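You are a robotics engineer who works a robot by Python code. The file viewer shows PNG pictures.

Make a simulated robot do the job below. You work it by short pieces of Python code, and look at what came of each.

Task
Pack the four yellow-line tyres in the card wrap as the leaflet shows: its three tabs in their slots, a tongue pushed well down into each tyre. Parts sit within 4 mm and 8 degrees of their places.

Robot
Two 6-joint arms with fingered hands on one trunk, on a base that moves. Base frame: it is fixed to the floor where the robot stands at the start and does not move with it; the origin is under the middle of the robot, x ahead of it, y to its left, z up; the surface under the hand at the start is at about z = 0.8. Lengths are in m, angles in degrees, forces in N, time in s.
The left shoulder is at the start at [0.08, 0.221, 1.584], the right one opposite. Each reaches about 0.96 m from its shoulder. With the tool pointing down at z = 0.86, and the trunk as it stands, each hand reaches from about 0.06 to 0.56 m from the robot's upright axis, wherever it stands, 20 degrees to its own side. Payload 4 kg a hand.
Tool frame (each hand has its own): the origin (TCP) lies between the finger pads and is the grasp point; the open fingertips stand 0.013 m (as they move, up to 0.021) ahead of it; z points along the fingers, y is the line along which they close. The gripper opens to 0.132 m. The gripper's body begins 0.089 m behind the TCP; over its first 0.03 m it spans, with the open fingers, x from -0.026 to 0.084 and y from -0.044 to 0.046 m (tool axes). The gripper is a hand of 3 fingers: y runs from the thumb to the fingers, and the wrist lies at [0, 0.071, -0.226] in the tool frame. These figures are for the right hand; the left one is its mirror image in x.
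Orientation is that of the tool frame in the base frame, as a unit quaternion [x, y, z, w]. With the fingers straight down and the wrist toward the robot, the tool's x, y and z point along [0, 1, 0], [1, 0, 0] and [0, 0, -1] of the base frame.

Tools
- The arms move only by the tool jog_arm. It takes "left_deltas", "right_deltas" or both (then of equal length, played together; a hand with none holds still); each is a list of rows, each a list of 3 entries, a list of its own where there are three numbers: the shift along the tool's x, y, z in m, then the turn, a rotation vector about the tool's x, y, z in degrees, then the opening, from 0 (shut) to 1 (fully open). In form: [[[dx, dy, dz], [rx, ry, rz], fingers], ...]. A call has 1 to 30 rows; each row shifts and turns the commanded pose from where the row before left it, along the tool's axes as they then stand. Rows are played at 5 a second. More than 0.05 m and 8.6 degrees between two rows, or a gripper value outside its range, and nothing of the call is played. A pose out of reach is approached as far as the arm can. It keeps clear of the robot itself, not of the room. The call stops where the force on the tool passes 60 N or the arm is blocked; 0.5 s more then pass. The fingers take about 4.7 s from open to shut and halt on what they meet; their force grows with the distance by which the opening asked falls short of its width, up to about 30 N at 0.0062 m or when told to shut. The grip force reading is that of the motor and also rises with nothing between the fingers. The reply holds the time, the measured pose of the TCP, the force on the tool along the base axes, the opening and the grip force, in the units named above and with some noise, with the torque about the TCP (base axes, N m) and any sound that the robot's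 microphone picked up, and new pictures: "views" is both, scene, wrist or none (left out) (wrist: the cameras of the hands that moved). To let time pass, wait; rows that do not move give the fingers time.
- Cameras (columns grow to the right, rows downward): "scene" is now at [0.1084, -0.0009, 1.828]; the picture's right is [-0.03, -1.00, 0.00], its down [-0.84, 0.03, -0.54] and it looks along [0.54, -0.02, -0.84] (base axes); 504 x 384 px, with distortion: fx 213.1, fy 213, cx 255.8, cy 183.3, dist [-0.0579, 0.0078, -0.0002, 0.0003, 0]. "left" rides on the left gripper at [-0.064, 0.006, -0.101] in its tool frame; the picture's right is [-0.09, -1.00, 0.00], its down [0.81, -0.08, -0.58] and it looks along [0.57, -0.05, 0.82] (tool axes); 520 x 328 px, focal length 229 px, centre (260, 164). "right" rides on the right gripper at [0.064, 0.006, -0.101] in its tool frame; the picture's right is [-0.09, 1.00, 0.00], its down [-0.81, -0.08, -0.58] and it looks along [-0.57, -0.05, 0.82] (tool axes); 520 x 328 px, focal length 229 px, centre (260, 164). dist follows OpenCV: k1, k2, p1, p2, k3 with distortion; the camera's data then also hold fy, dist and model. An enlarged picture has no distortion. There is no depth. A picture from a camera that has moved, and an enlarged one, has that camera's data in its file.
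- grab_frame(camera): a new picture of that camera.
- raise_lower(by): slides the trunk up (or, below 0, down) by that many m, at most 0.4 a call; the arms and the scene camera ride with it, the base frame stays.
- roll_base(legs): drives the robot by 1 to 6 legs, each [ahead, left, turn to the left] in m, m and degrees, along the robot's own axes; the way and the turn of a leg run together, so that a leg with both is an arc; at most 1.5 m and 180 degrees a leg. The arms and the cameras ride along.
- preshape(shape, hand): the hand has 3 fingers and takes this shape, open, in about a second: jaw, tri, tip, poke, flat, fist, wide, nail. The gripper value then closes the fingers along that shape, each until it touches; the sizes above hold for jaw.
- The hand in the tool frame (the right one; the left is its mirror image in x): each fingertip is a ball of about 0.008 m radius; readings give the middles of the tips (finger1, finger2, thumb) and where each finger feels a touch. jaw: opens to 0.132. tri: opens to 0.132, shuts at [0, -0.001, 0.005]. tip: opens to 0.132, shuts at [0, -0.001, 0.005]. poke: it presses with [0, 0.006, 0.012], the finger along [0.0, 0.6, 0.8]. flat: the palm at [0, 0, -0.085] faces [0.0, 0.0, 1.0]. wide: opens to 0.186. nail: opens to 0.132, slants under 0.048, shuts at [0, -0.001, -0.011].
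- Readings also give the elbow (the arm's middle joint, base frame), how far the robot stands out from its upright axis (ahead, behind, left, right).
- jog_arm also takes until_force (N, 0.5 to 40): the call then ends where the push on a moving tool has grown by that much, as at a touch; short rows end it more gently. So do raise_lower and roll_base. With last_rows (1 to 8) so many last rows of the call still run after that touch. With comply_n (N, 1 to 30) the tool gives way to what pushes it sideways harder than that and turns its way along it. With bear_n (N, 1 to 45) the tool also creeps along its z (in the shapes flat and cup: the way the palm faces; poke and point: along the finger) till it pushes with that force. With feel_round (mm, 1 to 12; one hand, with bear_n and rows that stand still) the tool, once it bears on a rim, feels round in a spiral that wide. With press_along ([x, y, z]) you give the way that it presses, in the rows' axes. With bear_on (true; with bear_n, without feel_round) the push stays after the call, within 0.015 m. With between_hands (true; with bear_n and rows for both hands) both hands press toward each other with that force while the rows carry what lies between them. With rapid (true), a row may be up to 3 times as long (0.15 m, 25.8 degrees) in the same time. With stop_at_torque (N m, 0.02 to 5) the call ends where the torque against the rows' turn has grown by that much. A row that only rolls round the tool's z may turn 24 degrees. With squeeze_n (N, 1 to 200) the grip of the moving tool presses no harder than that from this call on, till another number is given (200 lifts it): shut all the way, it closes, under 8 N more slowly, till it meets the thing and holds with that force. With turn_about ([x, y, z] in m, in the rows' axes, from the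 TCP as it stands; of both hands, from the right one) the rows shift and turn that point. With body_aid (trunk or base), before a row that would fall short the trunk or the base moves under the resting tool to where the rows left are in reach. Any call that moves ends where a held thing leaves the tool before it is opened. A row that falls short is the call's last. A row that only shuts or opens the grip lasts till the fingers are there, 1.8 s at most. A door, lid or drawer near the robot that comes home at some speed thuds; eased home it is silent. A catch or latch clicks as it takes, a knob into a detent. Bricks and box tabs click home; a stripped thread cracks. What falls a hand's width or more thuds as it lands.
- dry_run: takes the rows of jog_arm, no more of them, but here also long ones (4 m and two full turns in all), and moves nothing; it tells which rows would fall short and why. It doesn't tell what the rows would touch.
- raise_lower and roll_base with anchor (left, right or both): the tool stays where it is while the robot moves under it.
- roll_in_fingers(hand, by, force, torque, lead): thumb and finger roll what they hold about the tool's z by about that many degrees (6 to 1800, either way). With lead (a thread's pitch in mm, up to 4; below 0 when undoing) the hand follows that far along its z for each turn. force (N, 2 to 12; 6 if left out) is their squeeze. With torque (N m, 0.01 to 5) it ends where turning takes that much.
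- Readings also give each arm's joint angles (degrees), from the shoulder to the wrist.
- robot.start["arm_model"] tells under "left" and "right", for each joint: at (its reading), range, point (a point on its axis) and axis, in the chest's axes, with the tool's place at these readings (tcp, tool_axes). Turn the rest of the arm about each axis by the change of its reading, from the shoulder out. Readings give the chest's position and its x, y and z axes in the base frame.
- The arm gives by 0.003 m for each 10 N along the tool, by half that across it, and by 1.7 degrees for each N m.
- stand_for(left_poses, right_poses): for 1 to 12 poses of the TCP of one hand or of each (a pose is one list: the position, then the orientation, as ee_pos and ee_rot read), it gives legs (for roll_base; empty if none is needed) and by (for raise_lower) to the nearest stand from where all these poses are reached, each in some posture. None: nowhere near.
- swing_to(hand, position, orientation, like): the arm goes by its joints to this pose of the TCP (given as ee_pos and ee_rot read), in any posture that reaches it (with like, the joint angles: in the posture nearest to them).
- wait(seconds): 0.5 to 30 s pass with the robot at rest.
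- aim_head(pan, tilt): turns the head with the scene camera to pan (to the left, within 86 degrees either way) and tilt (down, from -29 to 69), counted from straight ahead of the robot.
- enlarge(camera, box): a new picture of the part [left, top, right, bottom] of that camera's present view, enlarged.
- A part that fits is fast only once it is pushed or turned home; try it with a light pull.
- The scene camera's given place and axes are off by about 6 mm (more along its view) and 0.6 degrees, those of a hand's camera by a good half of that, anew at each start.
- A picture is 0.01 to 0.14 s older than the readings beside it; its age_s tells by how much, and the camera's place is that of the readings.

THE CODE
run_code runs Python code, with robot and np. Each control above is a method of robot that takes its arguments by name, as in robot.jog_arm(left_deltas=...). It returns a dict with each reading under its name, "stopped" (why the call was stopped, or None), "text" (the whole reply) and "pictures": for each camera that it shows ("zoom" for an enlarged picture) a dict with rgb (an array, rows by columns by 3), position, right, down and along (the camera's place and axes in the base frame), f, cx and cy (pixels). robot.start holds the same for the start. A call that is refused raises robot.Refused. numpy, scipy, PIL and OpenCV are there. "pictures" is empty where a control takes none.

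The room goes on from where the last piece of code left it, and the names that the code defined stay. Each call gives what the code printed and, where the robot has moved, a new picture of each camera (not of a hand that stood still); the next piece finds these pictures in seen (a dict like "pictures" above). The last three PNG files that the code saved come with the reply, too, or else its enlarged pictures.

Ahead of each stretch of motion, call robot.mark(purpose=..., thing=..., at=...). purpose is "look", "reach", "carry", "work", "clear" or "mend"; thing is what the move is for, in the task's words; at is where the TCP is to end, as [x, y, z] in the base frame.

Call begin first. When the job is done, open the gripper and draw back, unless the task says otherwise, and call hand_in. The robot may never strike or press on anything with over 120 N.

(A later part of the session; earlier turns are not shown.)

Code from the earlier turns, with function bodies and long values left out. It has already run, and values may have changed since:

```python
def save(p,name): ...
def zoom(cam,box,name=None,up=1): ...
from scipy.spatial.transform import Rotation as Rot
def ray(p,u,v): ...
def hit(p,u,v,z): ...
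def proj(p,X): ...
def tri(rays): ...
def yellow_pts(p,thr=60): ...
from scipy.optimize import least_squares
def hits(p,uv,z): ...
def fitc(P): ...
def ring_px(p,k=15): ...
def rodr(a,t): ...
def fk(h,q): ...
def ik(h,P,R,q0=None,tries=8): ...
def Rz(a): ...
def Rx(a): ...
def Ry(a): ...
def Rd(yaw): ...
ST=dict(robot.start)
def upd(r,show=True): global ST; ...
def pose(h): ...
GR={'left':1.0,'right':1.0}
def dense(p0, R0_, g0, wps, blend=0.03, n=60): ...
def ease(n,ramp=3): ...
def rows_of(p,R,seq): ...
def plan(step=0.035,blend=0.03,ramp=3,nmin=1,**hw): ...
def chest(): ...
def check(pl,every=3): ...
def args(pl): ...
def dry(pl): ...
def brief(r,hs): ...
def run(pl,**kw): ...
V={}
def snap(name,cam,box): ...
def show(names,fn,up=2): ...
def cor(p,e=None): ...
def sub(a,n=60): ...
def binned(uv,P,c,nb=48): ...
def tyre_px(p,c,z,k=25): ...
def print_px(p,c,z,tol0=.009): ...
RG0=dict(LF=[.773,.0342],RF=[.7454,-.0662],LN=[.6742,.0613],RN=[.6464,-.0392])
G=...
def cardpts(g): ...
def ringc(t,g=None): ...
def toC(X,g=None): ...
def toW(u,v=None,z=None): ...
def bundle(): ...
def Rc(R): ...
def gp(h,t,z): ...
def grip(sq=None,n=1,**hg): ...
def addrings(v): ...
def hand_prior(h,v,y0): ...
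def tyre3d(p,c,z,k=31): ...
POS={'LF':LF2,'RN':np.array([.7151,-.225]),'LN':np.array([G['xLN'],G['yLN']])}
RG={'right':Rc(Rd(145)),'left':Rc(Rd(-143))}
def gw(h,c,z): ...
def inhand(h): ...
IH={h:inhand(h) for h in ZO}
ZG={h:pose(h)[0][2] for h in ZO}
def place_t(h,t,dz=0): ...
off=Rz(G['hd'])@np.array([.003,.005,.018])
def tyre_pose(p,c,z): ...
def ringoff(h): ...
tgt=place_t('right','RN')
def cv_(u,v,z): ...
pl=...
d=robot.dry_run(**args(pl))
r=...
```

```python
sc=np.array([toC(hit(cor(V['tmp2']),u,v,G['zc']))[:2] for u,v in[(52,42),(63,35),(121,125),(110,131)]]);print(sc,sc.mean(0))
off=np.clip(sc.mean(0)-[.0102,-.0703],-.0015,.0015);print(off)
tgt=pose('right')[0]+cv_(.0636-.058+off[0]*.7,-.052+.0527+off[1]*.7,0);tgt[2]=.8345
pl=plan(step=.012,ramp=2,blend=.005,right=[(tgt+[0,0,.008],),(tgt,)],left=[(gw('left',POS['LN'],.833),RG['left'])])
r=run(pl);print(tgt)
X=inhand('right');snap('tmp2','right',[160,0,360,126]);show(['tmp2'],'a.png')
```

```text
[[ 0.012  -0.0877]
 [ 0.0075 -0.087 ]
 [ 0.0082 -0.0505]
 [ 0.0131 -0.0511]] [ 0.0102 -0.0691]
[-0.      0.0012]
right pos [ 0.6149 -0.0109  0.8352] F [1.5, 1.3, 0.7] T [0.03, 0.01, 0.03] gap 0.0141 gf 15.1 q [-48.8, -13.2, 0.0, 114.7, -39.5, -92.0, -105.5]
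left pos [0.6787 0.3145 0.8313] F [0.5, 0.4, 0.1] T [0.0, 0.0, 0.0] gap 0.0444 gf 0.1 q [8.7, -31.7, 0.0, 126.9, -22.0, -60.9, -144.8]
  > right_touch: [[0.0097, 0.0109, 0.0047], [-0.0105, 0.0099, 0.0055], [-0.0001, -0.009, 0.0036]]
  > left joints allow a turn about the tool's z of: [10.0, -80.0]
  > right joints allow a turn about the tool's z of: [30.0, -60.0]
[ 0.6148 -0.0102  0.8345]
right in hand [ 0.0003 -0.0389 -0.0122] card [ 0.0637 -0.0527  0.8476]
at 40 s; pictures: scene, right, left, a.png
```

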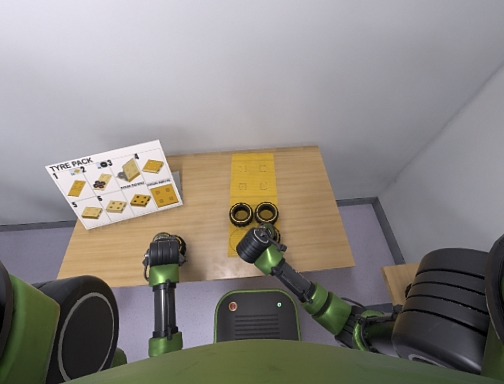

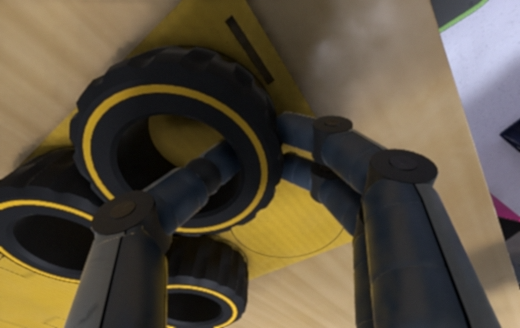

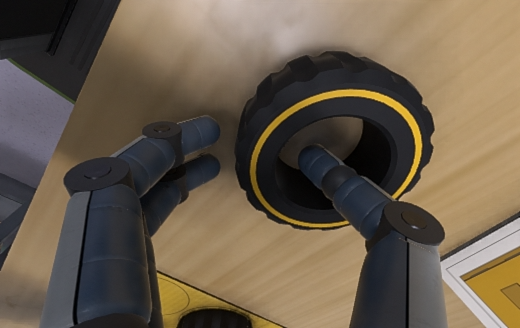

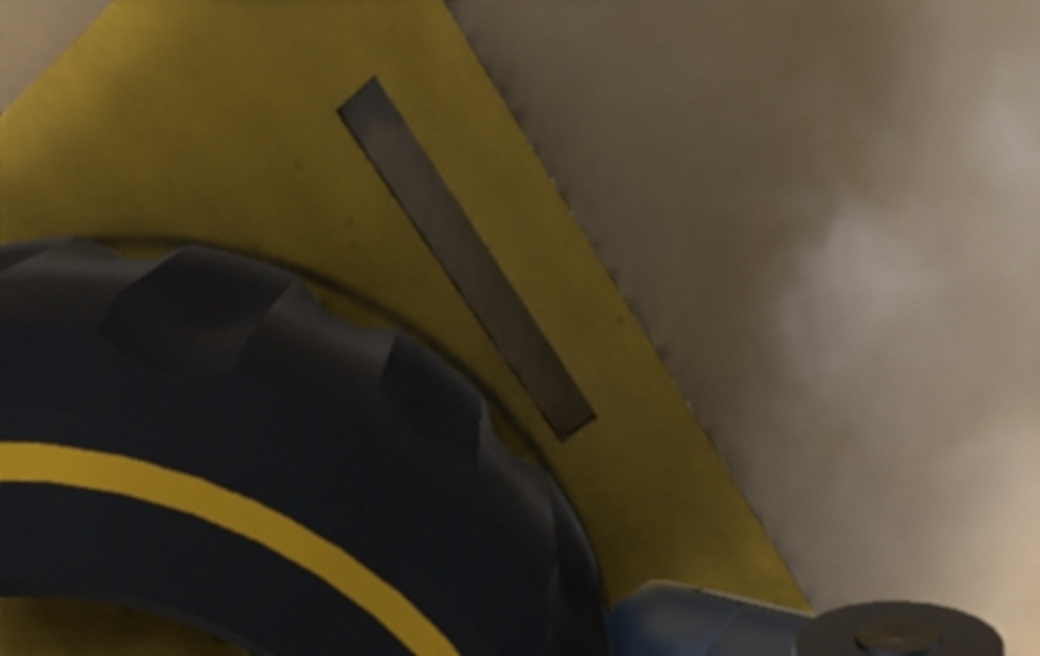

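```python
robot.mark(purpose='clear',thing='near right yellow-line tyre',at=(pose('right')[0]+[0,0,.05]).tolist())
r=upd(robot.jog_arm(right_deltas=[[[0,0,.001],[0,0,0],.05],[[0,0,0],[0,0,0],.3]],left_deltas=[[[0,0,0],[0,0,0],.33],[[0,0,0],[0,0,0],.05]]));GR.update(right=.3,left=.05);brief(r,['left','right'])
X=inhand('right');IH['left']=inhand('left');ZG['left']=pose('left')[0][2]
RG['left']=Rc(Rd(-155));tgt=place_t('left','LN')
robot.mark(purpose='carry',thing='yellow-line tyre to the near left ring',at=tgt.tolist())
pl=plan(step=.035,blend=.025,left=[(pose('left')[0]+[0,0,.03],),(tgt+cv_(-.012,.10,.027),RG['left']),(tgt+cv_(-.005,.005,.018),)],
   right=[(pose('right')[0]+[0,0,.06],),(toW(.17,-.16,.9),Rc(Rd(120))),(toW(.37,-.14,.87),Rc(Rd(90)))])
d=robot.dry_run(**args(pl));print(d['text'])
if 'every row' in d['text'] and r['left_gripper_force']>10:
    r=run(pl);IH['left']=inhand('left');snap('tmp2','left',[160,0,360,126]);show(['tmp2'],'a.png')
```

```text
left pos [0.6788 0.3144 0.8312] F [0.6, 0.3, -0.7] T [-0.04, 0.03, -0.02] gap 0.021 gf 15.0 q [8.7, -31.7, 0.0, 126.9, -22.0, -60.9, -144.8]
right pos [ 0.6156 -0.0098  0.8337] F [-1.5, 0.8, 0.9] T [0.0, 0.0, 0.03] gap 0.0389 gf 0.1 q [-48.8, -13.1, 0.0, 114.4, -39.5, -91.8, -105.3]
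  > left_touch: [[-0.0102, 0.011, 0.004], [0.0105, 0.0105, 0.004], [0.0006, -0.0111, 0.0027]]
  > left joints allow a turn about the tool's z of: [10.0, -80.0]
  > right joints allow a turn about the tool's z of: [30.0, -60.0]
right in hand [ 0.0013 -0.0398 -0.0111] card [ 0.0644 -0.0527  0.8451]
left in hand [ 0.0005 -0.0386 -0.0134] card [0.0324 0.3216 0.8448]
every row is in reach
left fingertips at the last pose, as now bent (base frame): [[0.611, 0.07, 0.849], [0.616, 0.047, 0.848], [0.645, 0.064, 0.851]]
right fingertips at the last pose, as now bent (base frame): [[0.909, -0.176, 0.863], [0.932, -0.184, 0.863], [0.905, -0.235, 0.863]]
left pos [0.6286 0.0604 0.8532] F [0.6, 0.2, -0.8] T [-0.03, 0.04, -0.01] gap 0.021 gf 15.1 q [-49.1, -14.7, 0.0, 119.1, -38.2, -90.7, -112.0]
right pos [ 0.9124 -0.2072  0.867 ] F [0.1, 0.0, -1.1] T [-0.01, -0.01, 0.01] gap 0.0394 gf 0.1 q [-13.5, 40.2, 0.0, 48.3, -38.8, -98.0, -78.2]
  > left_touch: [[-0.0098, 0.0115, 0.0042], [0.0107, 0.0103, 0.0044], [-0.0005, -0.0093, 0.0022]]
  > left joints allow a turn about the tool's z of: [50.0, -30.0]
  > right joints allow a turn about the tool's z of: [30.0, -90.0]
left in hand [-0.0006 -0.0416 -0.0131] card [0.0612 0.0573 0.8663]
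at 45 s; pictures: scene, right, left, a.png
```

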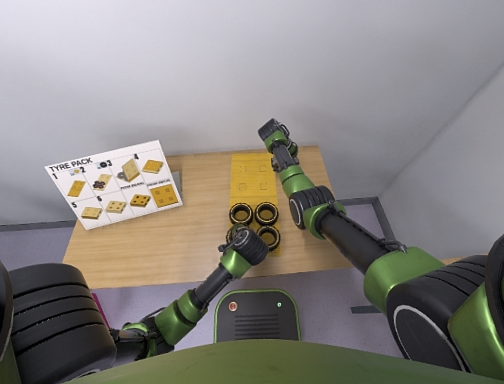

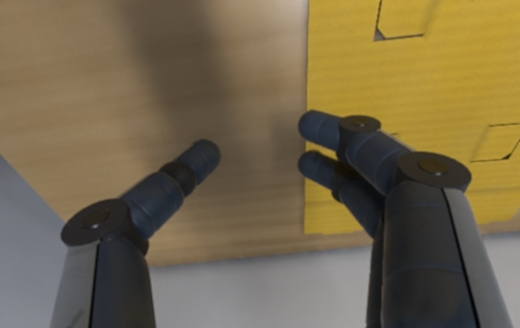

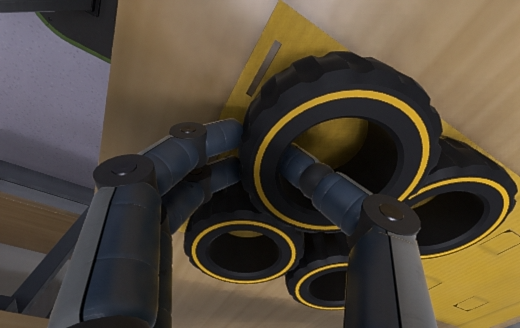

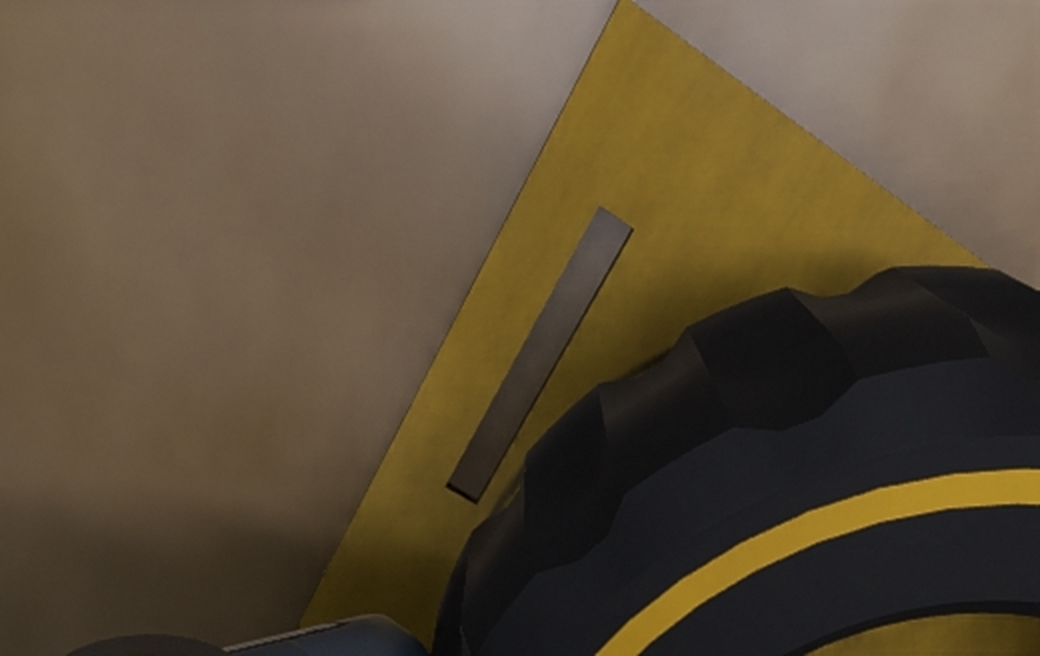

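```python
print(V['tmp']['position'],V['tmp2']['position'],V['tmp']['along'],V['tmp2']['along'])
def samepose(a,b):
    q=dict(a);q.update({k:b[k] for k in('position','right','down','along')});return q
q=cor(samepose(V['tmp2'],V['tmp']))
sc=np.array([toC(hit(q,u/2,v/2,G['zc']))[:2] for u,v in[(600,206),(634,229),(477,504),(446,487)]]);print(sc,sc.mean(0))
off=np.clip(sc.mean(0)-[.0102,.0703],-.003,.003);print(off)
tgt=pose('left')[0]+cv_(.0636-.0612+off[0],.052-.0573+off[1],0);tgt[2]=.833
pl=plan(step=.008,ramp=2,blend=.005,left=[(tgt+[0,0,.008],),(tgt,)])
r=run(pl);print(tgt)
X=inhand('left');snap('tmp2','left',[160,0,360,126]);show(['tmp2'],'a.png')
def tyres(cam,box,names=('LN','RN','LF','RF'),k=21,ref=None):
    p=snap('tmp3',cam,box)
    if ref is not None:p=samepose(p,ref)
    for t in names:
        o=tyre_px(p,toW(*ringc(t),0),G['zt']+.003,k)
        if o:print(t,len(o[0]),toC(np.r_[o[1],0])[:2]-ringc(t),round(o[2],4),round(o[3],4))
tyres('left',[170,70,520,328],ref=V['tmp'])
```

```text
[0.6142 0.1235 0.9555] [0.6142 0.1235 0.9555] [ 0.1433 -0.5551 -0.8193] [ 0.1433 -0.5551 -0.8193]
[[0.0095 0.0873]
 [0.0141 0.0873]
 [0.0141 0.0504]
 [0.0095 0.0504]] [0.0118 0.0689]
[ 0.0016 -0.0014]
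left pos [0.6324 0.0527 0.8333] F [-0.1, -0.9, 1.5] T [-0.02, -0.01, 0.02] gap 0.0209 gf 15.1 q [-49.3, -13.8, 0.0, 115.1, -38.3, -88.4, -109.9]
  > left_touch: [[-0.0101, 0.0111, 0.0034], [0.0104, 0.0102, 0.0035], [-0.0005, -0.0105, 0.0016]]
  > left joints allow a turn about the tool's z of: [50.0, -40.0]
[0.6306 0.0528 0.833 ]
left in hand [-0.0007 -0.0387 -0.0135] card [0.0644 0.0498 0.8468]
LN 41 [ 0.0015 -0.0027] 0.0406 0.001
RN 33 [ 0.0015 -0.0031] 0.0405 0.0011
LF 10 [ 0.0015 -0.001 ] 0.0398 0.0012
RF 24 [ 0.0025 -0.004 ] 0.0404 0.0014
at 46 s; pictures: scene, left, a.png
```

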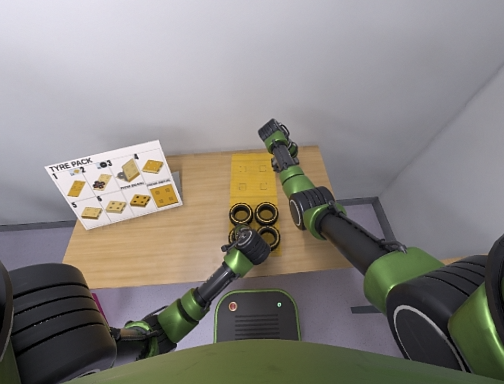

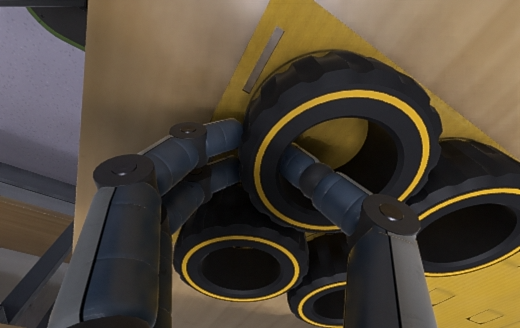

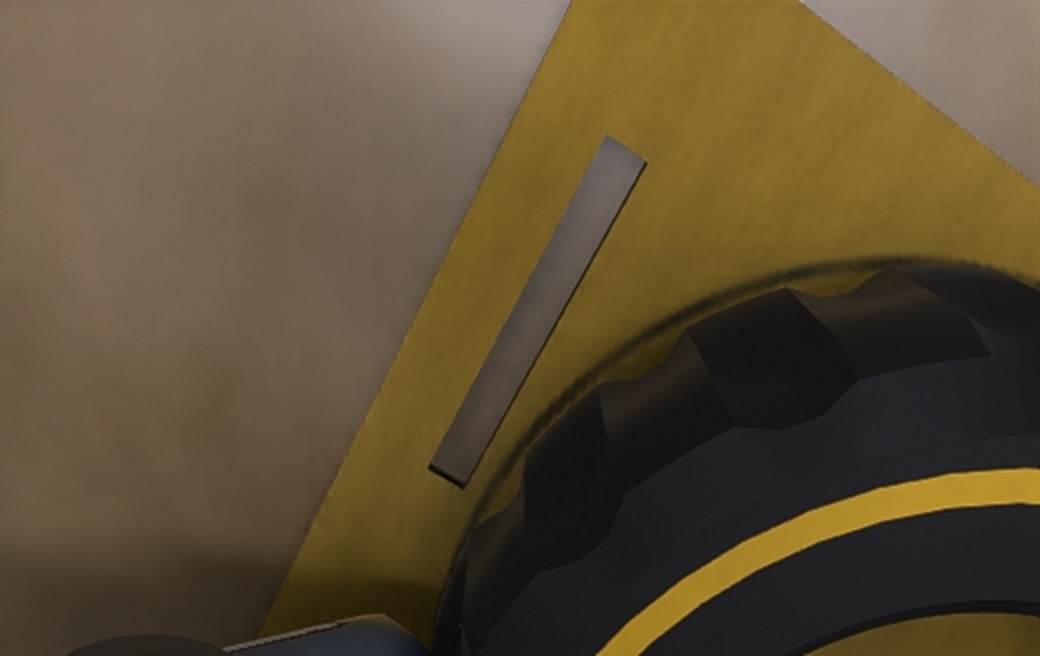

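```python
sc=np.array([toC(hit(cor(V['tmp2']),u/2,v/2,G['zc']))[:2] for u,v in[(607,134),(647,162),(464,488),(428,467)]]);print(sc.mean(0)-[.0102,.0703])
print('creases',[toC(hit(cor(V['s2A']),u/2,v/2,G['zc']))[:2] for u,v in[(200,716),(800,708),(203,602),(790,593),(224,145),(750,133),(226,58),(485,45.5),(450,46),(524,45),(445,52),(529,51),(401,212),(579,207)]])
robot.mark(purpose='reach',thing="the card wrap's lid, right edge",at=toW(.40,-.11,.806).tolist())
r=upd(robot.preshape(shape='nail',hand='right'));brief(r,['right']);print(r['right_fingertips'])
```

```text
[-0.0001 -0.0023]
creases [array([0.2186, 0.1048]), array([ 0.2159, -0.1054]), array([0.2638, 0.1055]), array([ 0.2616, -0.1054]), array([0.471 , 0.1052]), array([ 0.471 , -0.1055]), array([0.516, 0.106]), array([ 0.5195, -0.0001]), array([0.5197, 0.0143]), array([ 0.5193, -0.016 ]), array([0.5165, 0.0164]), array([ 0.5161, -0.018 ]), array([0.4357, 0.0344]), array([ 0.4361, -0.0357])]
right pos [ 0.9126 -0.207   0.8671] F [-0.4, -0.5, 0.5] T [0.0, -0.02, 0.0] gap 0.1315 gf 0.0 q [-13.5, 40.1, 0.0, 48.4, -38.8, -98.0, -78.1]
  > left_touch: [[-0.0095, 0.0114, 0.0043], [0.0107, 0.0098, 0.0037], [0.0001, -0.0102, 0.0025]]
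[[0.0118, 0.0737, 0.0063], [-0.0112, 0.0732, 0.0054], [-0.0005, -0.0739, 0.0054]]
at 47 s; pictures: scene, right
```

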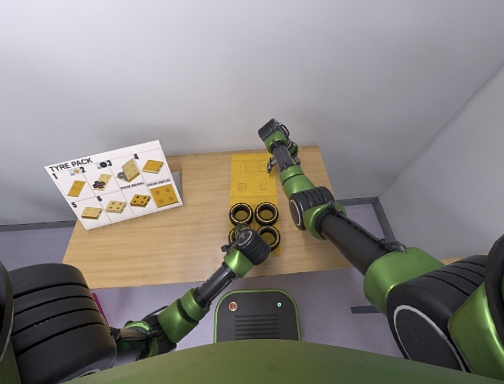

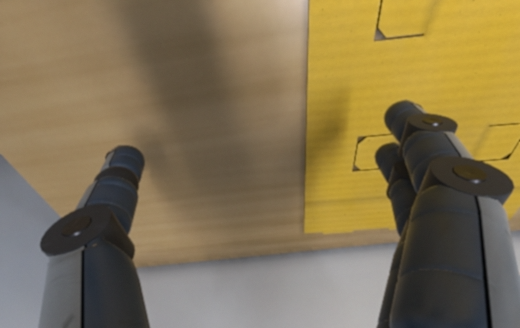

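```python
r=upd(robot.jog_arm(right_deltas=[[[0,0,0],[0,0,0],.6],[[0,0,0],[0,0,0],.28]],left_deltas=[[[0,0,0],[0,0,0],.3]]*2));GR.update(right=.28,left=.3);brief(r,['left','right']);print(r['right_fingertips'])
snap('tmp','right',[120,90,400,266]);show(['tmp'],'a.png')
snap('tmp2','right',[160,115,260,200]);show(['tmp2'],'b.png')
```

```text
left pos [0.6324 0.0531 0.8335] F [0.2, 0.1, 0.6] T [0.02, 0.03, -0.01] gap 0.0398 gf 0.1 q [-49.3, -13.8, 0.0, 115.0, -38.3, -88.3, -109.8]
right pos [ 0.9126 -0.207   0.8671] F [-0.1, -0.2, -0.1] T [-0.01, 0.01, 0.01] gap 0.0372 gf 0.1 q [-13.5, 40.1, 0.0, 48.4, -38.8, -98.0, -78.2]
  > left_mean force: [0.11, 0.06, 0.34]
  > right_mean force: [-0.14, -0.08, 0.05]
  > left joints allow a turn about the tool's z of: [50.0, -40.0]
  > right joints allow a turn about the tool's z of: [30.0, -90.0]
[[0.0124, 0.0269, -0.0105], [-0.0117, 0.0268, -0.0114], [-0.0006, -0.0276, -0.0119]]
at 50 s; pictures: scene, right, left, a.png, b.png
```

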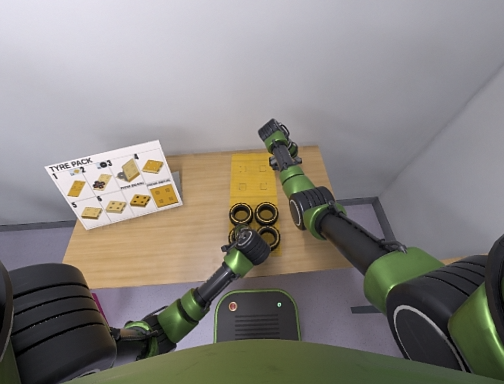

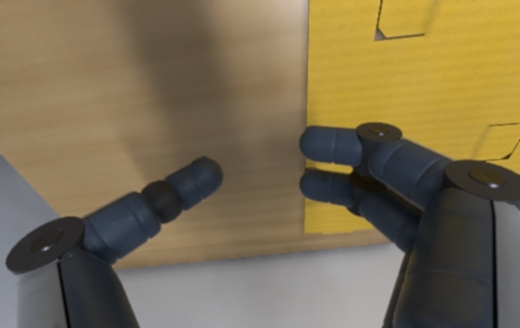

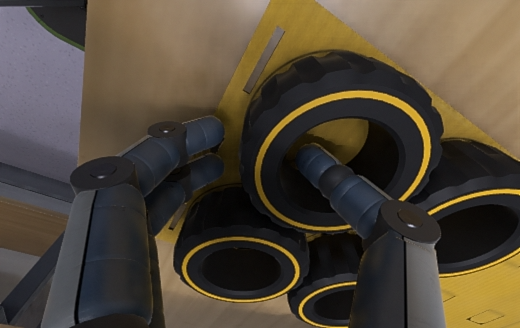

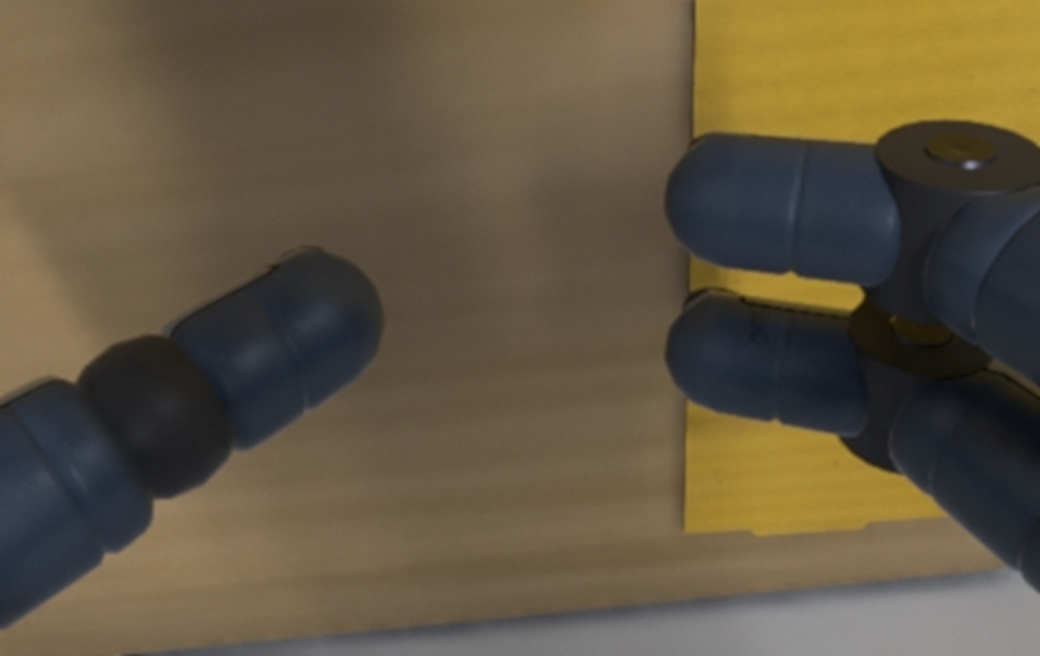

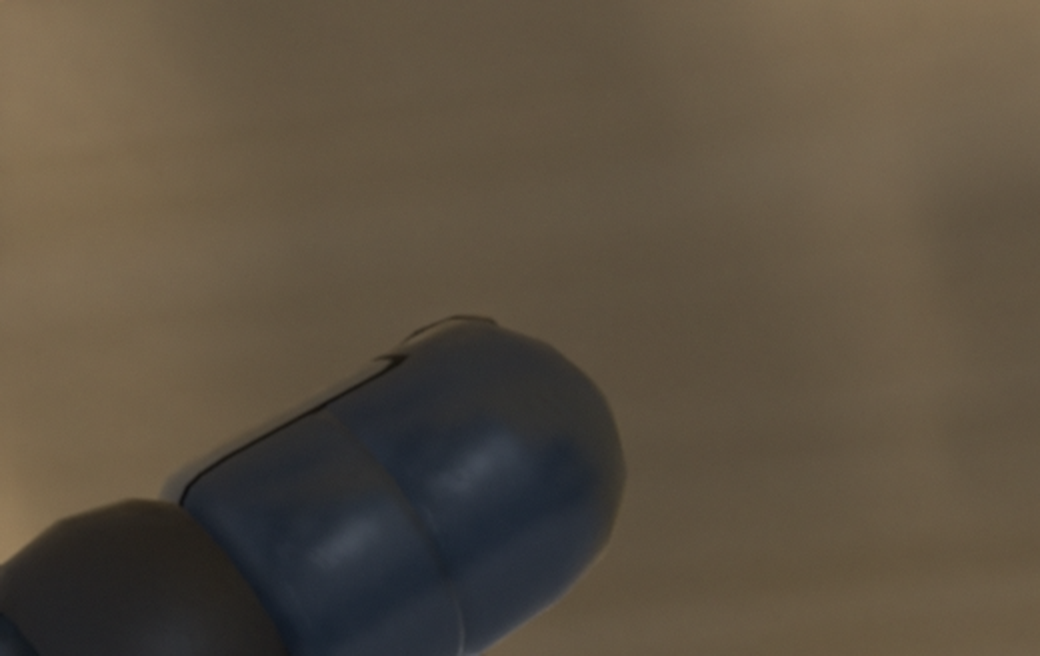

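```python
TH=np.array([0,-.0275,-.0115])
def at(Pc,Rcard,off):
    R=Rc(Rcard);return toW(Pc)-R@off,R
def tipsC(h):
    P,R=pose(h);return toC(P+np.array(ST[h+'_fingertips'])@R.T)
Rn=Rx(12)@Rd(90)
pl=plan(step=.02,right=[at([.38,-.121,.818],Rn,TH)]);check(pl,10)
r=run(pl);print(tipsC('right'))
P,R=pose('right')
pl=plan(step=.002,ramp=1,right=[(P+[0,0,-.012],)])
r=run(pl,until_force=2.5);print(tipsC('right'),r['right_fingertips'])
snap('tmp','right',[120,70,330,203]);show(['tmp'],'a.png')
```

```text
right 0 [ 0.9145 -0.2033  0.8625] [-13.  42.  45. -38. -96. -77.] 0.0
right 5 [ 0.9353 -0.163   0.8125] [-13.  50.  21. -28. -80. -69.] 0.0
right pos [ 0.9369 -0.1627  0.813 ] F [0.1, -0.8, -0.5] T [0.01, 0.0, -0.04] gap 0.0376 gf 0.1 q [-13.4, 47.1, 0.0, 27.7, -27.3, -82.9, -70.6]
  > right joints allow a turn about the tool's z of: [0.0, -90.0]
[[ 0.369  -0.0669  0.8288]
 [ 0.3931 -0.0671  0.8297]
 [ 0.3816 -0.1204  0.8196]]
STOPPED: stopped in row 7 (right hand): the force on the tool changed by as much as was asked; the commanded pose now lies on the row's line, as far along as the tool got
right pos [ 0.9362 -0.1625  0.803 ] F [0.3, -0.2, 0.0] T [-0.01, -0.02, 0.02] gap 0.0376 gf 0.0 q [-13.5, 49.3, 0.0, 21.9, -27.6, -79.8, -68.9]
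  > right_touch: [-, -, [-0.0013, -0.0273, -0.001]]
  > right joints allow a turn about the tool's z of: [0.0, -90.0]
  > stopped in row 7 (right hand): the force on the tool changed by as much as was asked; the commanded pose now lies on the row's line, as far along as the tool got
[[ 0.3682 -0.0669  0.8188]
 [ 0.3924 -0.0671  0.8196]
 [ 0.3804 -0.1196  0.8096]] [[0.0124, 0.0269, -0.0105], [-0.0117, 0.0268, -0.0114], [0.0004, -0.0266, -0.0123]]
at 54 s; pictures: scene, right, a.png
```

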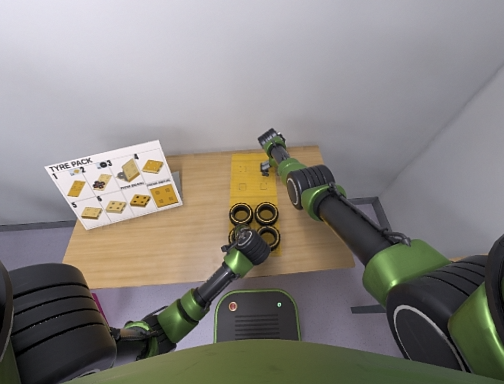

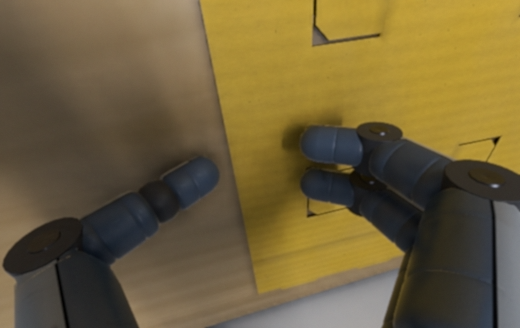

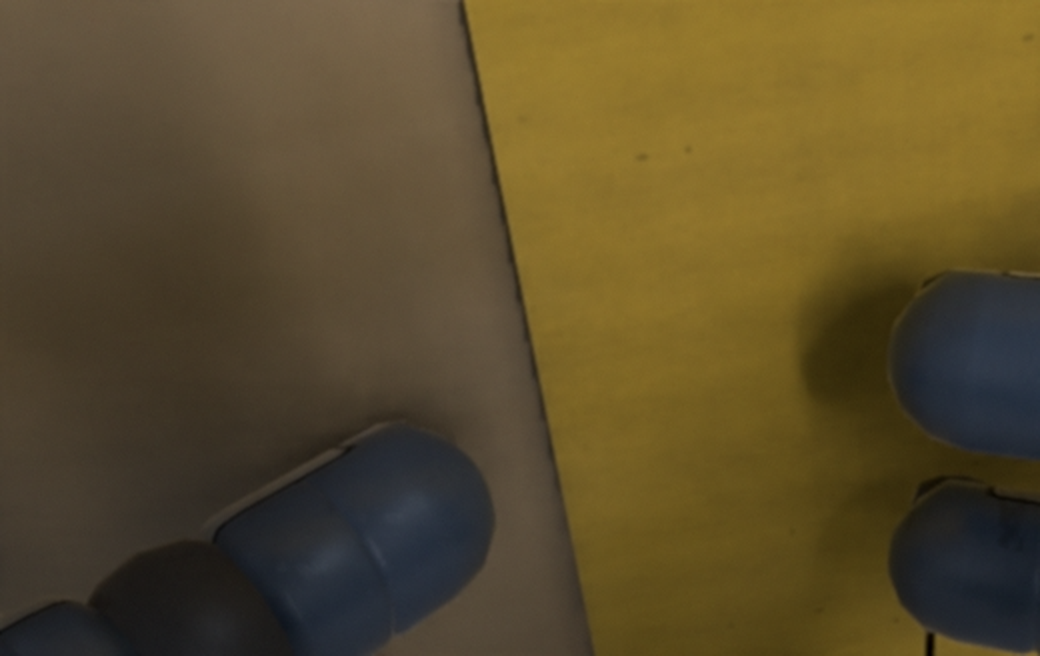

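```python
import re,json
def touch(r,h):
    for l in r['text'].split('\n'):
        if l.startswith(h+'_touch'): return json.loads(re.sub(r'-(?=[,\]])','null',l.split(':',1)[1]))
ts=[];fs=[]
for i in range(4):
    r=upd(robot.wait(seconds=.5));t=touch(r,'right');print(t,r['right_fingertips'][2],r['right_ee_pos'],r.get('right_mean force'))
q=cor(V['l3A']);top=hit(q,966/2,364/2,G['zc']);print(toC(top),2*proj(q,top-[0,0,.002]),2*proj(q,top-[0,0,.003]),'seen bottom 963,351')
q=cor(V['r3A']);top=hit(q,159/2,277/2,G['zc']);print(toC(top),2*proj(q,top-[0,0,.002]),2*proj(q,top-[0,0,.003]),'seen bottom 159,262')
a=np.asarray(V['l3A']['rgb'])[160:195,455:500];b=np.asarray(V['r3A']['rgb'])[115:150,65:110]
show([a,b],'a.png',12)
```

```text
[None, None, [-0.0014, -0.027, -0.0007]] [0.0004, -0.0266, -0.0123] [0.9362, -0.1624, 0.8031] [0.12, -0.19, 0.28]
[None, None, [-0.0001, -0.028, -0.0013]] [0.0004, -0.0266, -0.0123] [0.9358, -0.1627, 0.8044] [-0.31, -0.31, 0.95]
[None, None, [0.0014, -0.0273, -0.0008]] [0.0004, -0.0266, -0.0123] [0.9358, -0.1625, 0.8043] [-0.53, -0.03, 1.27]
[None, None, [0.0, -0.0269, -0.0012]] [0.0004, -0.0279, -0.0128] [0.9359, -0.1624, 0.8043] [-0.23, 0.37, 1.0]
[0.5161 0.106  0.8037] [[964.0029 354.5862]] [[963.0576 350.0144]] seen bottom 963,351
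[ 0.5152 -0.1058  0.8037] [[157.9077 265.2031]] [[157.3125 259.2789]] seen bottom 159,262
at 56 s; pictures: scene, a.png
```

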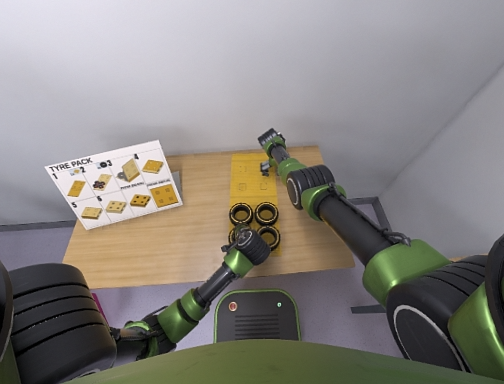

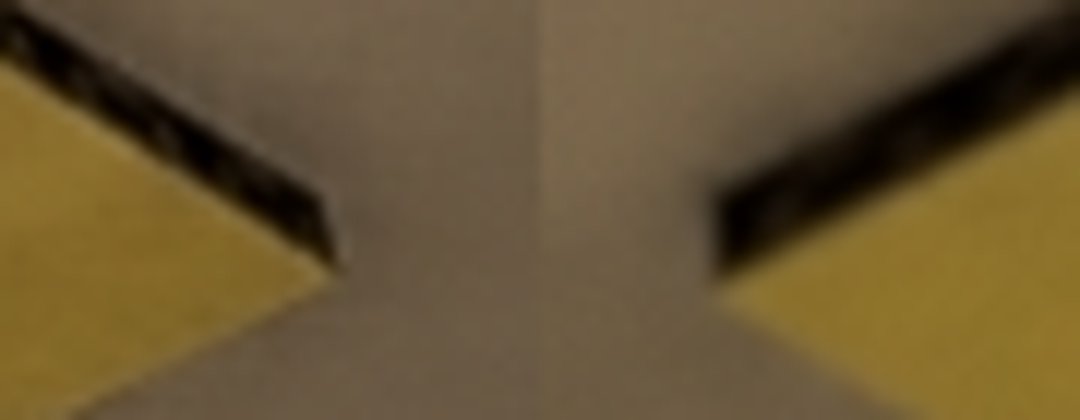

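```python
NL=np.array([0,-.0273,-.001])
robot.mark(purpose='work',thing="thumb nail under the card wrap's lid",at=toW(.38,-.08,.803).tolist())
P,R=pose('right');n0=toC(P+R@NL);print(n0)
pl=plan(step=.006,ramp=1,right=[at(n0+[0,.004,0],Rx(6)@Rd(90),NL)])
pl['right']+= [pl['right'][-1]]*2
r=run(pl,bear_n=2.5);P,R=pose('right');print(toC(P+R@NL),r['right_fingertips'])
snap('tmp','right',[120,70,330,203]);show(['tmp'],'a.png')
```

```text
[ 0.3805 -0.1179  0.7996]
right pos [ 0.9369 -0.1608  0.8037] F [-0.2, -0.3, 0.9] T [-0.06, -0.02, 0.0] gap 0.0377 gf 0.1 q [-14.2, 53.0, 0.0, 14.1, -29.4, -77.2, -65.9]
  > right_touch: [-, -, [-0.0007, -0.0281, -0.0013]]
  > right hand out of reach, approached as far as the arm can: row 2 (row 2: the arm is stretched; short by 0.0 m and 0.0 degrees)
  > right joints allow a turn about the tool's z of: [0.0, -90.0]
[ 0.381  -0.1162  0.7998] [[0.0124, 0.0269, -0.0105], [-0.0117, 0.0268, -0.0114], [0.0004, -0.0279, -0.0128]]
at 57 s; pictures: scene, a.png
```

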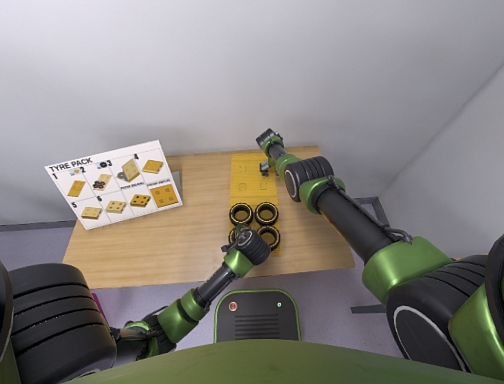

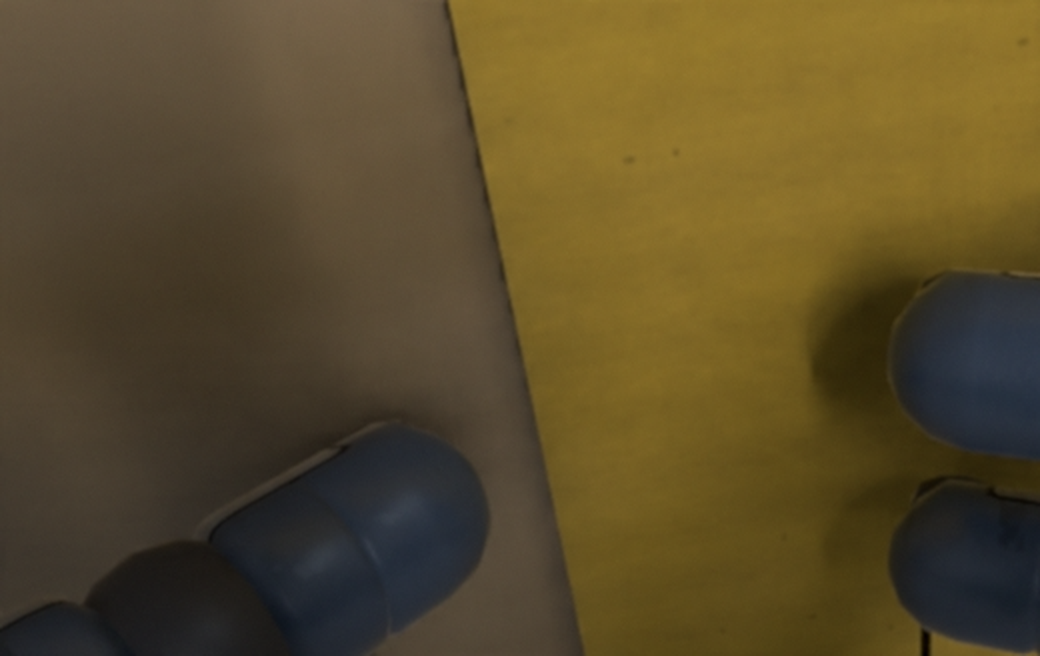

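```python
pl=plan(step=.006,ramp=1,blend=0.001,right=[at([.365,-.115,.7997],Rx(6)@Rd(90),NL),at([.365,-.109,.7997],Rx(6)@Rd(90),NL)])
pl['right']+= [pl['right'][-1]]*2
r=run(pl,bear_n=2.5);P,R=pose('right');print(toC(P+R@NL),r['right_fingertips'],Rot.from_matrix(R@Rc(Rd(90)).T).as_rotvec(degrees=True))
snap('tmp','right',[120,70,330,203]);show(['tmp'],'a.png')
def edge_v(p,rows,c0,c1):
    a=np.asarray(p['rgb']).astype(float);y=(a[...,0]-a[...,2])/(a[...,0]+1);out=[]
    for rr in rows:
        l=y[rr-1:rr+2,c0:c1].mean(0)*(a[rr,c0:c1,0]>50);i=np.argmax(l>.62);out.append(toC(hit(cor(p),c0+i,rr+.5,.803))[:2])
    return np.array(out)
print(edge_v(V['tmp'],[10,100,320],150,400))
```

```text
right pos [ 0.9227 -0.15    0.8015] F [-0.6, 0.4, 2.1] T [-0.06, 0.02, -0.02] gap 0.0374 gf 0.1 q [-17.0, 47.0, 0.0, 25.1, -32.7, -84.8, -65.2]
  > left_mean force: [-0.28, -0.25, -0.06]
  > right_mean force: [-0.44, -0.43, 2.31]
  > right_touch: [-, -, [0.0003, -0.027, -0.0019]]
  > right joints allow a turn about the tool's z of: [0.0, -90.0]
[ 0.3642 -0.1099  0.7998] [[0.0124, 0.0269, -0.0105], [-0.0117, 0.0268, -0.0114], [0.0004, -0.0279, -0.0128]] [ 5.3235 -1.6689 -0.1136]
[[ 0.3188 -0.1067]
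 [ 0.3338 -0.1067]
 [ 0.3865 -0.1065]]
at 59 s; pictures: scene, right, a.png
```

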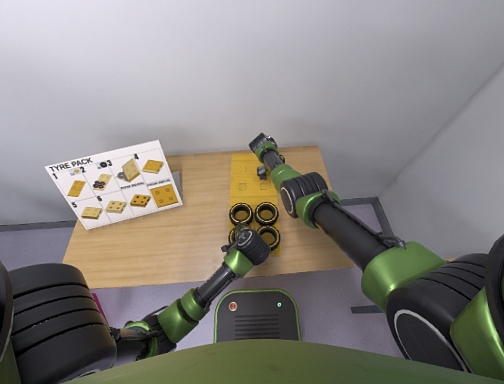

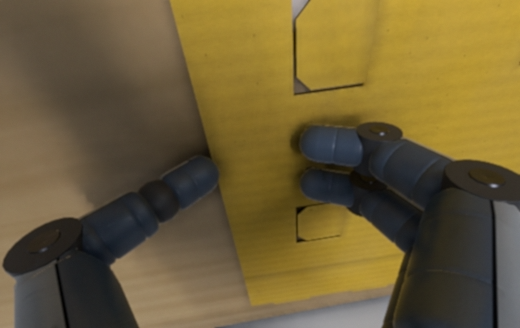

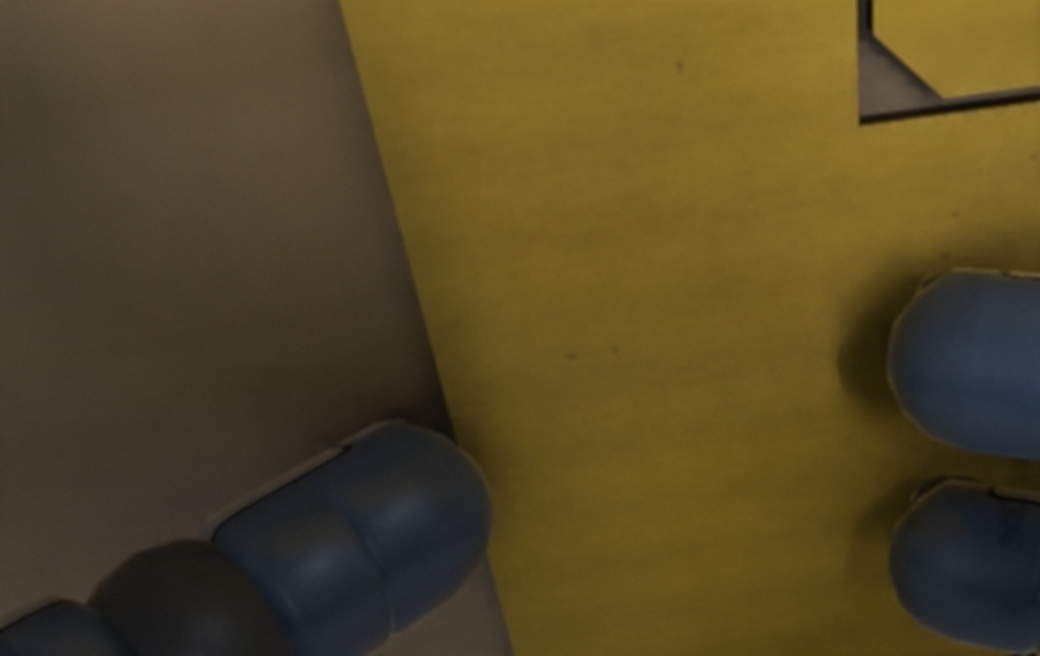

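```python
P,R=pose('right')
def intool(p,u,v,x=0,h='right'):
    P,R=pose(h);o,d=ray(cor(p),u,v);o=R.T@(o-P);d=R.T@d;return o+d*(x-o[0])/d[0]
a=intool(V['tmp'],166/2,622/2);b=intool(V['tmp'],420/2,505/2);print(a,b,np.degrees(np.arctan2(b[1]-a[1],b[2]-a[2])),intool(V['tmp'],405/2,420/2))
print(2*proj(cor(V['tmp']),P+R@np.array([0,-.0273,-.0012])),2*proj(cor(V['tmp']),P+R@np.array([0,-.0274,-.0119])))
C1=np.array([.2173,0,.8015])
def liftpose(h,th,tilt=25,u=.365,v=.106,pitch=None,z=.8):
    s=-1 if h=='right' else 1
    Rl=Ry(-th);p=C1+Rl@(np.array([u,s*v,z])-C1)
    return at(p,Ry(-(th if pitch is None else pitch))@Rx(-s*tilt)@Rd(-s*90),NL)
c,C=chest()
for h in('right','left'):
    q=np.array([-10,45,30,-25,-80,-70.])
    for th in range(0,101,10):
        p,Rr=liftpose(h,th);q,e=ik(h,C.T@(p-c),C.T@Rr,q,1);print(h,th,np.round(q),round(e,4),toC(p+Rr@[0,.071,-.226]),toC(c+C@fk(h,q)[2][2]))
```

```text
[ 0.     -0.0487 -0.0216] [ 0.     -0.0283 -0.0068] 54.13409710599661 [ 0.     -0.0333  0.0096]
[[440.4054 471.3188]] [[419.3531 535.8676]]
right 0 [-10.  40.  40. -15. -83. -77.] 0.0 [ 0.365  -0.112   1.0455] [ 0.0401 -0.1722  1.141 ]
right 10 [-11.  29.  63. -17. -85. -77.] 0.0 [ 0.3204 -0.112   1.0674] [-0.0159 -0.1794  1.0932]
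right 20 [-12.  20.  78. -19. -83. -75.] 0.0 [ 0.2727 -0.112   1.0813] [-0.0629 -0.1856  1.0654]
right 30 [-13.  13.  90. -22. -78. -72.] 0.0 [ 0.2232 -0.112   1.0866] [-0.1086 -0.1928  1.0463]
right 40 [-14.   5.  99. -26. -71. -68.] 0.0 [ 0.1736 -0.112   1.0833] [-0.1545 -0.2019  1.0338]
right 50 [-16.  -2. 105. -32. -62. -61.] 0.0 [ 0.1254 -0.112   1.0715] [-0.2001 -0.2134  1.0274]
right 60 [-19.  -9. 109. -41. -53. -51.] 0.0 [ 0.0799 -0.112   1.0514] [-0.2429 -0.2275  1.0268]
right 70 [-22. -15. 110. -56. -45. -34.] 0.0 [ 0.0386 -0.112   1.0237] [-0.2789 -0.2433  1.0308]
right 80 [-25. -19. 108. -77. -41. -11.] 0.0 [ 0.0027 -0.112   0.9893] [-0.3044 -0.2589  1.0366]
right 90 [-28. -22. 103. -99. -44.  13.] 0.0 [-0.0267 -0.112   0.9492] [-0.317  -0.2714  1.041 ]
right 100 [ -31.  -22.   95. -117.  -54.   32.] 0.0 [-0.0486 -0.112   0.9046] [-0.3169 -0.2775  1.0419]
left 0 [-11.  42.  36. -15. -82. -77.] 0.0 [0.365  0.112  1.0455] [0.0428 0.1705 1.1504]
left 10 [-12.  30.  61. -17. -85. -77.] 0.0 [0.3204 0.112  1.0674] [-0.0158  0.178   1.0977]
left 20 [-13.  21.  77. -19. -82. -75.] 0.0 [0.2727 0.112  1.0813] [-0.0633  0.1843  1.0684]
left 30 [-14.  14.  89. -22. -77. -73.] 0.0 [0.2232 0.112  1.0866] [-0.1092  0.1913  1.0483]
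left 40 [-16.   6.  98. -26. -71. -68.] 0.0 [0.1736 0.112  1.0833] [-0.1552  0.2     1.035 ]
left 50 [-18.  -1. 104. -32. -62. -62.] 0.0 [0.1254 0.112  1.0715] [-0.2009  0.2111  1.028 ]
left 60 [-20.  -8. 108. -41. -53. -51.] 0.0 [0.0799 0.112  1.0514] [-0.2439  0.2247  1.0268]
left 70 [-23. -14. 109. -55. -44. -35.] 0.0 [0.0386 0.112  1.0237] [-0.2803  0.2399  1.0302]
left 80 [-26. -18. 107. -77. -41. -12.] 0.0 [0.0027 0.112  0.9893] [-0.3064  0.2549  1.0356]
left 90 [-29. -21. 102. -99. -44.  13.] 0.0 [-0.0267  0.112   0.9492] [-0.3197  0.2669  1.0399]
left 100 [ -31.  -22.   95. -117.  -53.   33.] 0.0 [-0.0486  0.112   0.9046] [-0.3202  0.2728  1.0408]
at 59 s; pictures: none, as the robot has not moved
```

```python
TL=30
robot.mark(purpose='reach',thing="the card wrap's lid, both side edges",at=liftpose('left',0,TL)[0].tolist())
pl=plan(step=.035,blend=.025,left=[(pose('left')[0]+[0,0,.065],),at([.25,.125,.89],Rx(-15)@Rd(-110),NL),at([.365,.118,.84],Rx(-TL)@Rd(-90),NL)],
  right=[at([.365,-.112,.803],Rx(10)@Rd(90),NL),at([.365,-.114,.803],Rx(TL)@Rd(90),NL)])
d=robot.dry_run(**args(pl));print(d['text'])
if 'every row' in d['text']:
    r=run(pl)
    r=upd(robot.preshape(shape='nail',hand='left'));GR['left']=.28
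    pl=plan(step=.003,nmin=16,left=[at([.365,.114,.806],Rx(-TL)@Rd(-90),NL)])
    p0=pose('left')[0];p1,R1,_=pl['left'][-1]
    pl={'left':[(p0+(p1-p0)*s,R1,.28) for s in np.r_[np.linspace(.02,.4,17),.55,.72,.88,1]]}
    r=run(pl)
    def nailC(h):
        P,R=pose(h);return toC(P+R@NL)
    print(nailC('left'),nailC('right'),r['left_fingertips'])
```

```text
every row is in reach
left fingertips at the last pose, as now bent (base frame): [[0.952, -0.002, 0.86], [0.976, -0.009, 0.86], [0.977, 0.042, 0.833]]
right fingertips at the last pose, as now bent (base frame): [[0.914, -0.136, 0.838], [0.937, -0.143, 0.838], [0.912, -0.185, 0.811]]
left pos [0.9717 0.0183 0.8519] F [0.0, 0.2, -0.1] T [0.02, 0.05, 0.02] gap 0.0398 gf 0.0 q [-8.0, 36.8, 0.0, 52.7, -9.9, -90.7, -82.9]
right pos [ 0.9197 -0.1566  0.8152] F [0.7, 0.9, -0.2] T [0.01, 0.03, -0.01] gap 0.0372 gf 0.0 q [-7.0, 36.4, 0.0, 47.2, -9.8, -85.1, -80.9]
  > left joints allow a turn about the tool's z of: [80.0, -40.0]
  > right joints allow a turn about the tool's z of: [30.0, -80.0]
left pos [0.9703 0.0169 0.818 ] F [-0.1, 0.0, 1.0] T [0.04, 0.02, 0.0] gap 0.0363 gf 0.0 q [-8.3, 38.4, 0.0, 44.2, -10.0, -83.9, -81.5]
  > left joints allow a turn about the tool's z of: [80.0, -20.0]
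[0.3644 0.115  0.8052] [ 0.3632 -0.114   0.8022] [[-0.0119, 0.0262, -0.0111], [0.0123, 0.0253, -0.0111], [0.0003, -0.0269, -0.011]]
at 68 s; pictures: scene, right, left
```

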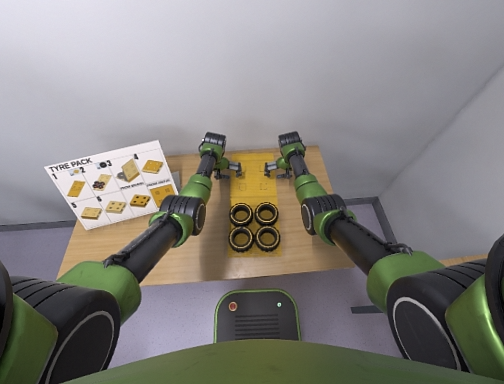

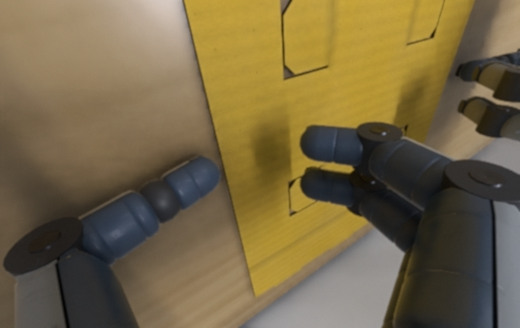

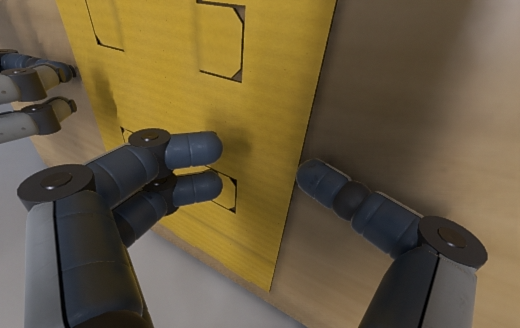

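```python
snap('tmp','left',[20,45,120,135]);show(['tmp'],'a.png')
snap('tmp2','scene',[212,150,298,190]);show(['tmp2'],'b.png')
tyres('scene',[214,198,294,261]);V['sT']=V['tmp3'];show(['tmp3'],'c.png')
```

```text
LN 48 [ 0.0009 -0.0007] 0.0402 0.001
RN 48 [ 0.0009 -0.0005] 0.0402 0.001
LF 48 [0.0009 0.0003] 0.0402 0.001
RF 48 [ 0.0012 -0.001 ] 0.0402 0.0011
at 68 s; pictures: a.png, b.png, c.png
```

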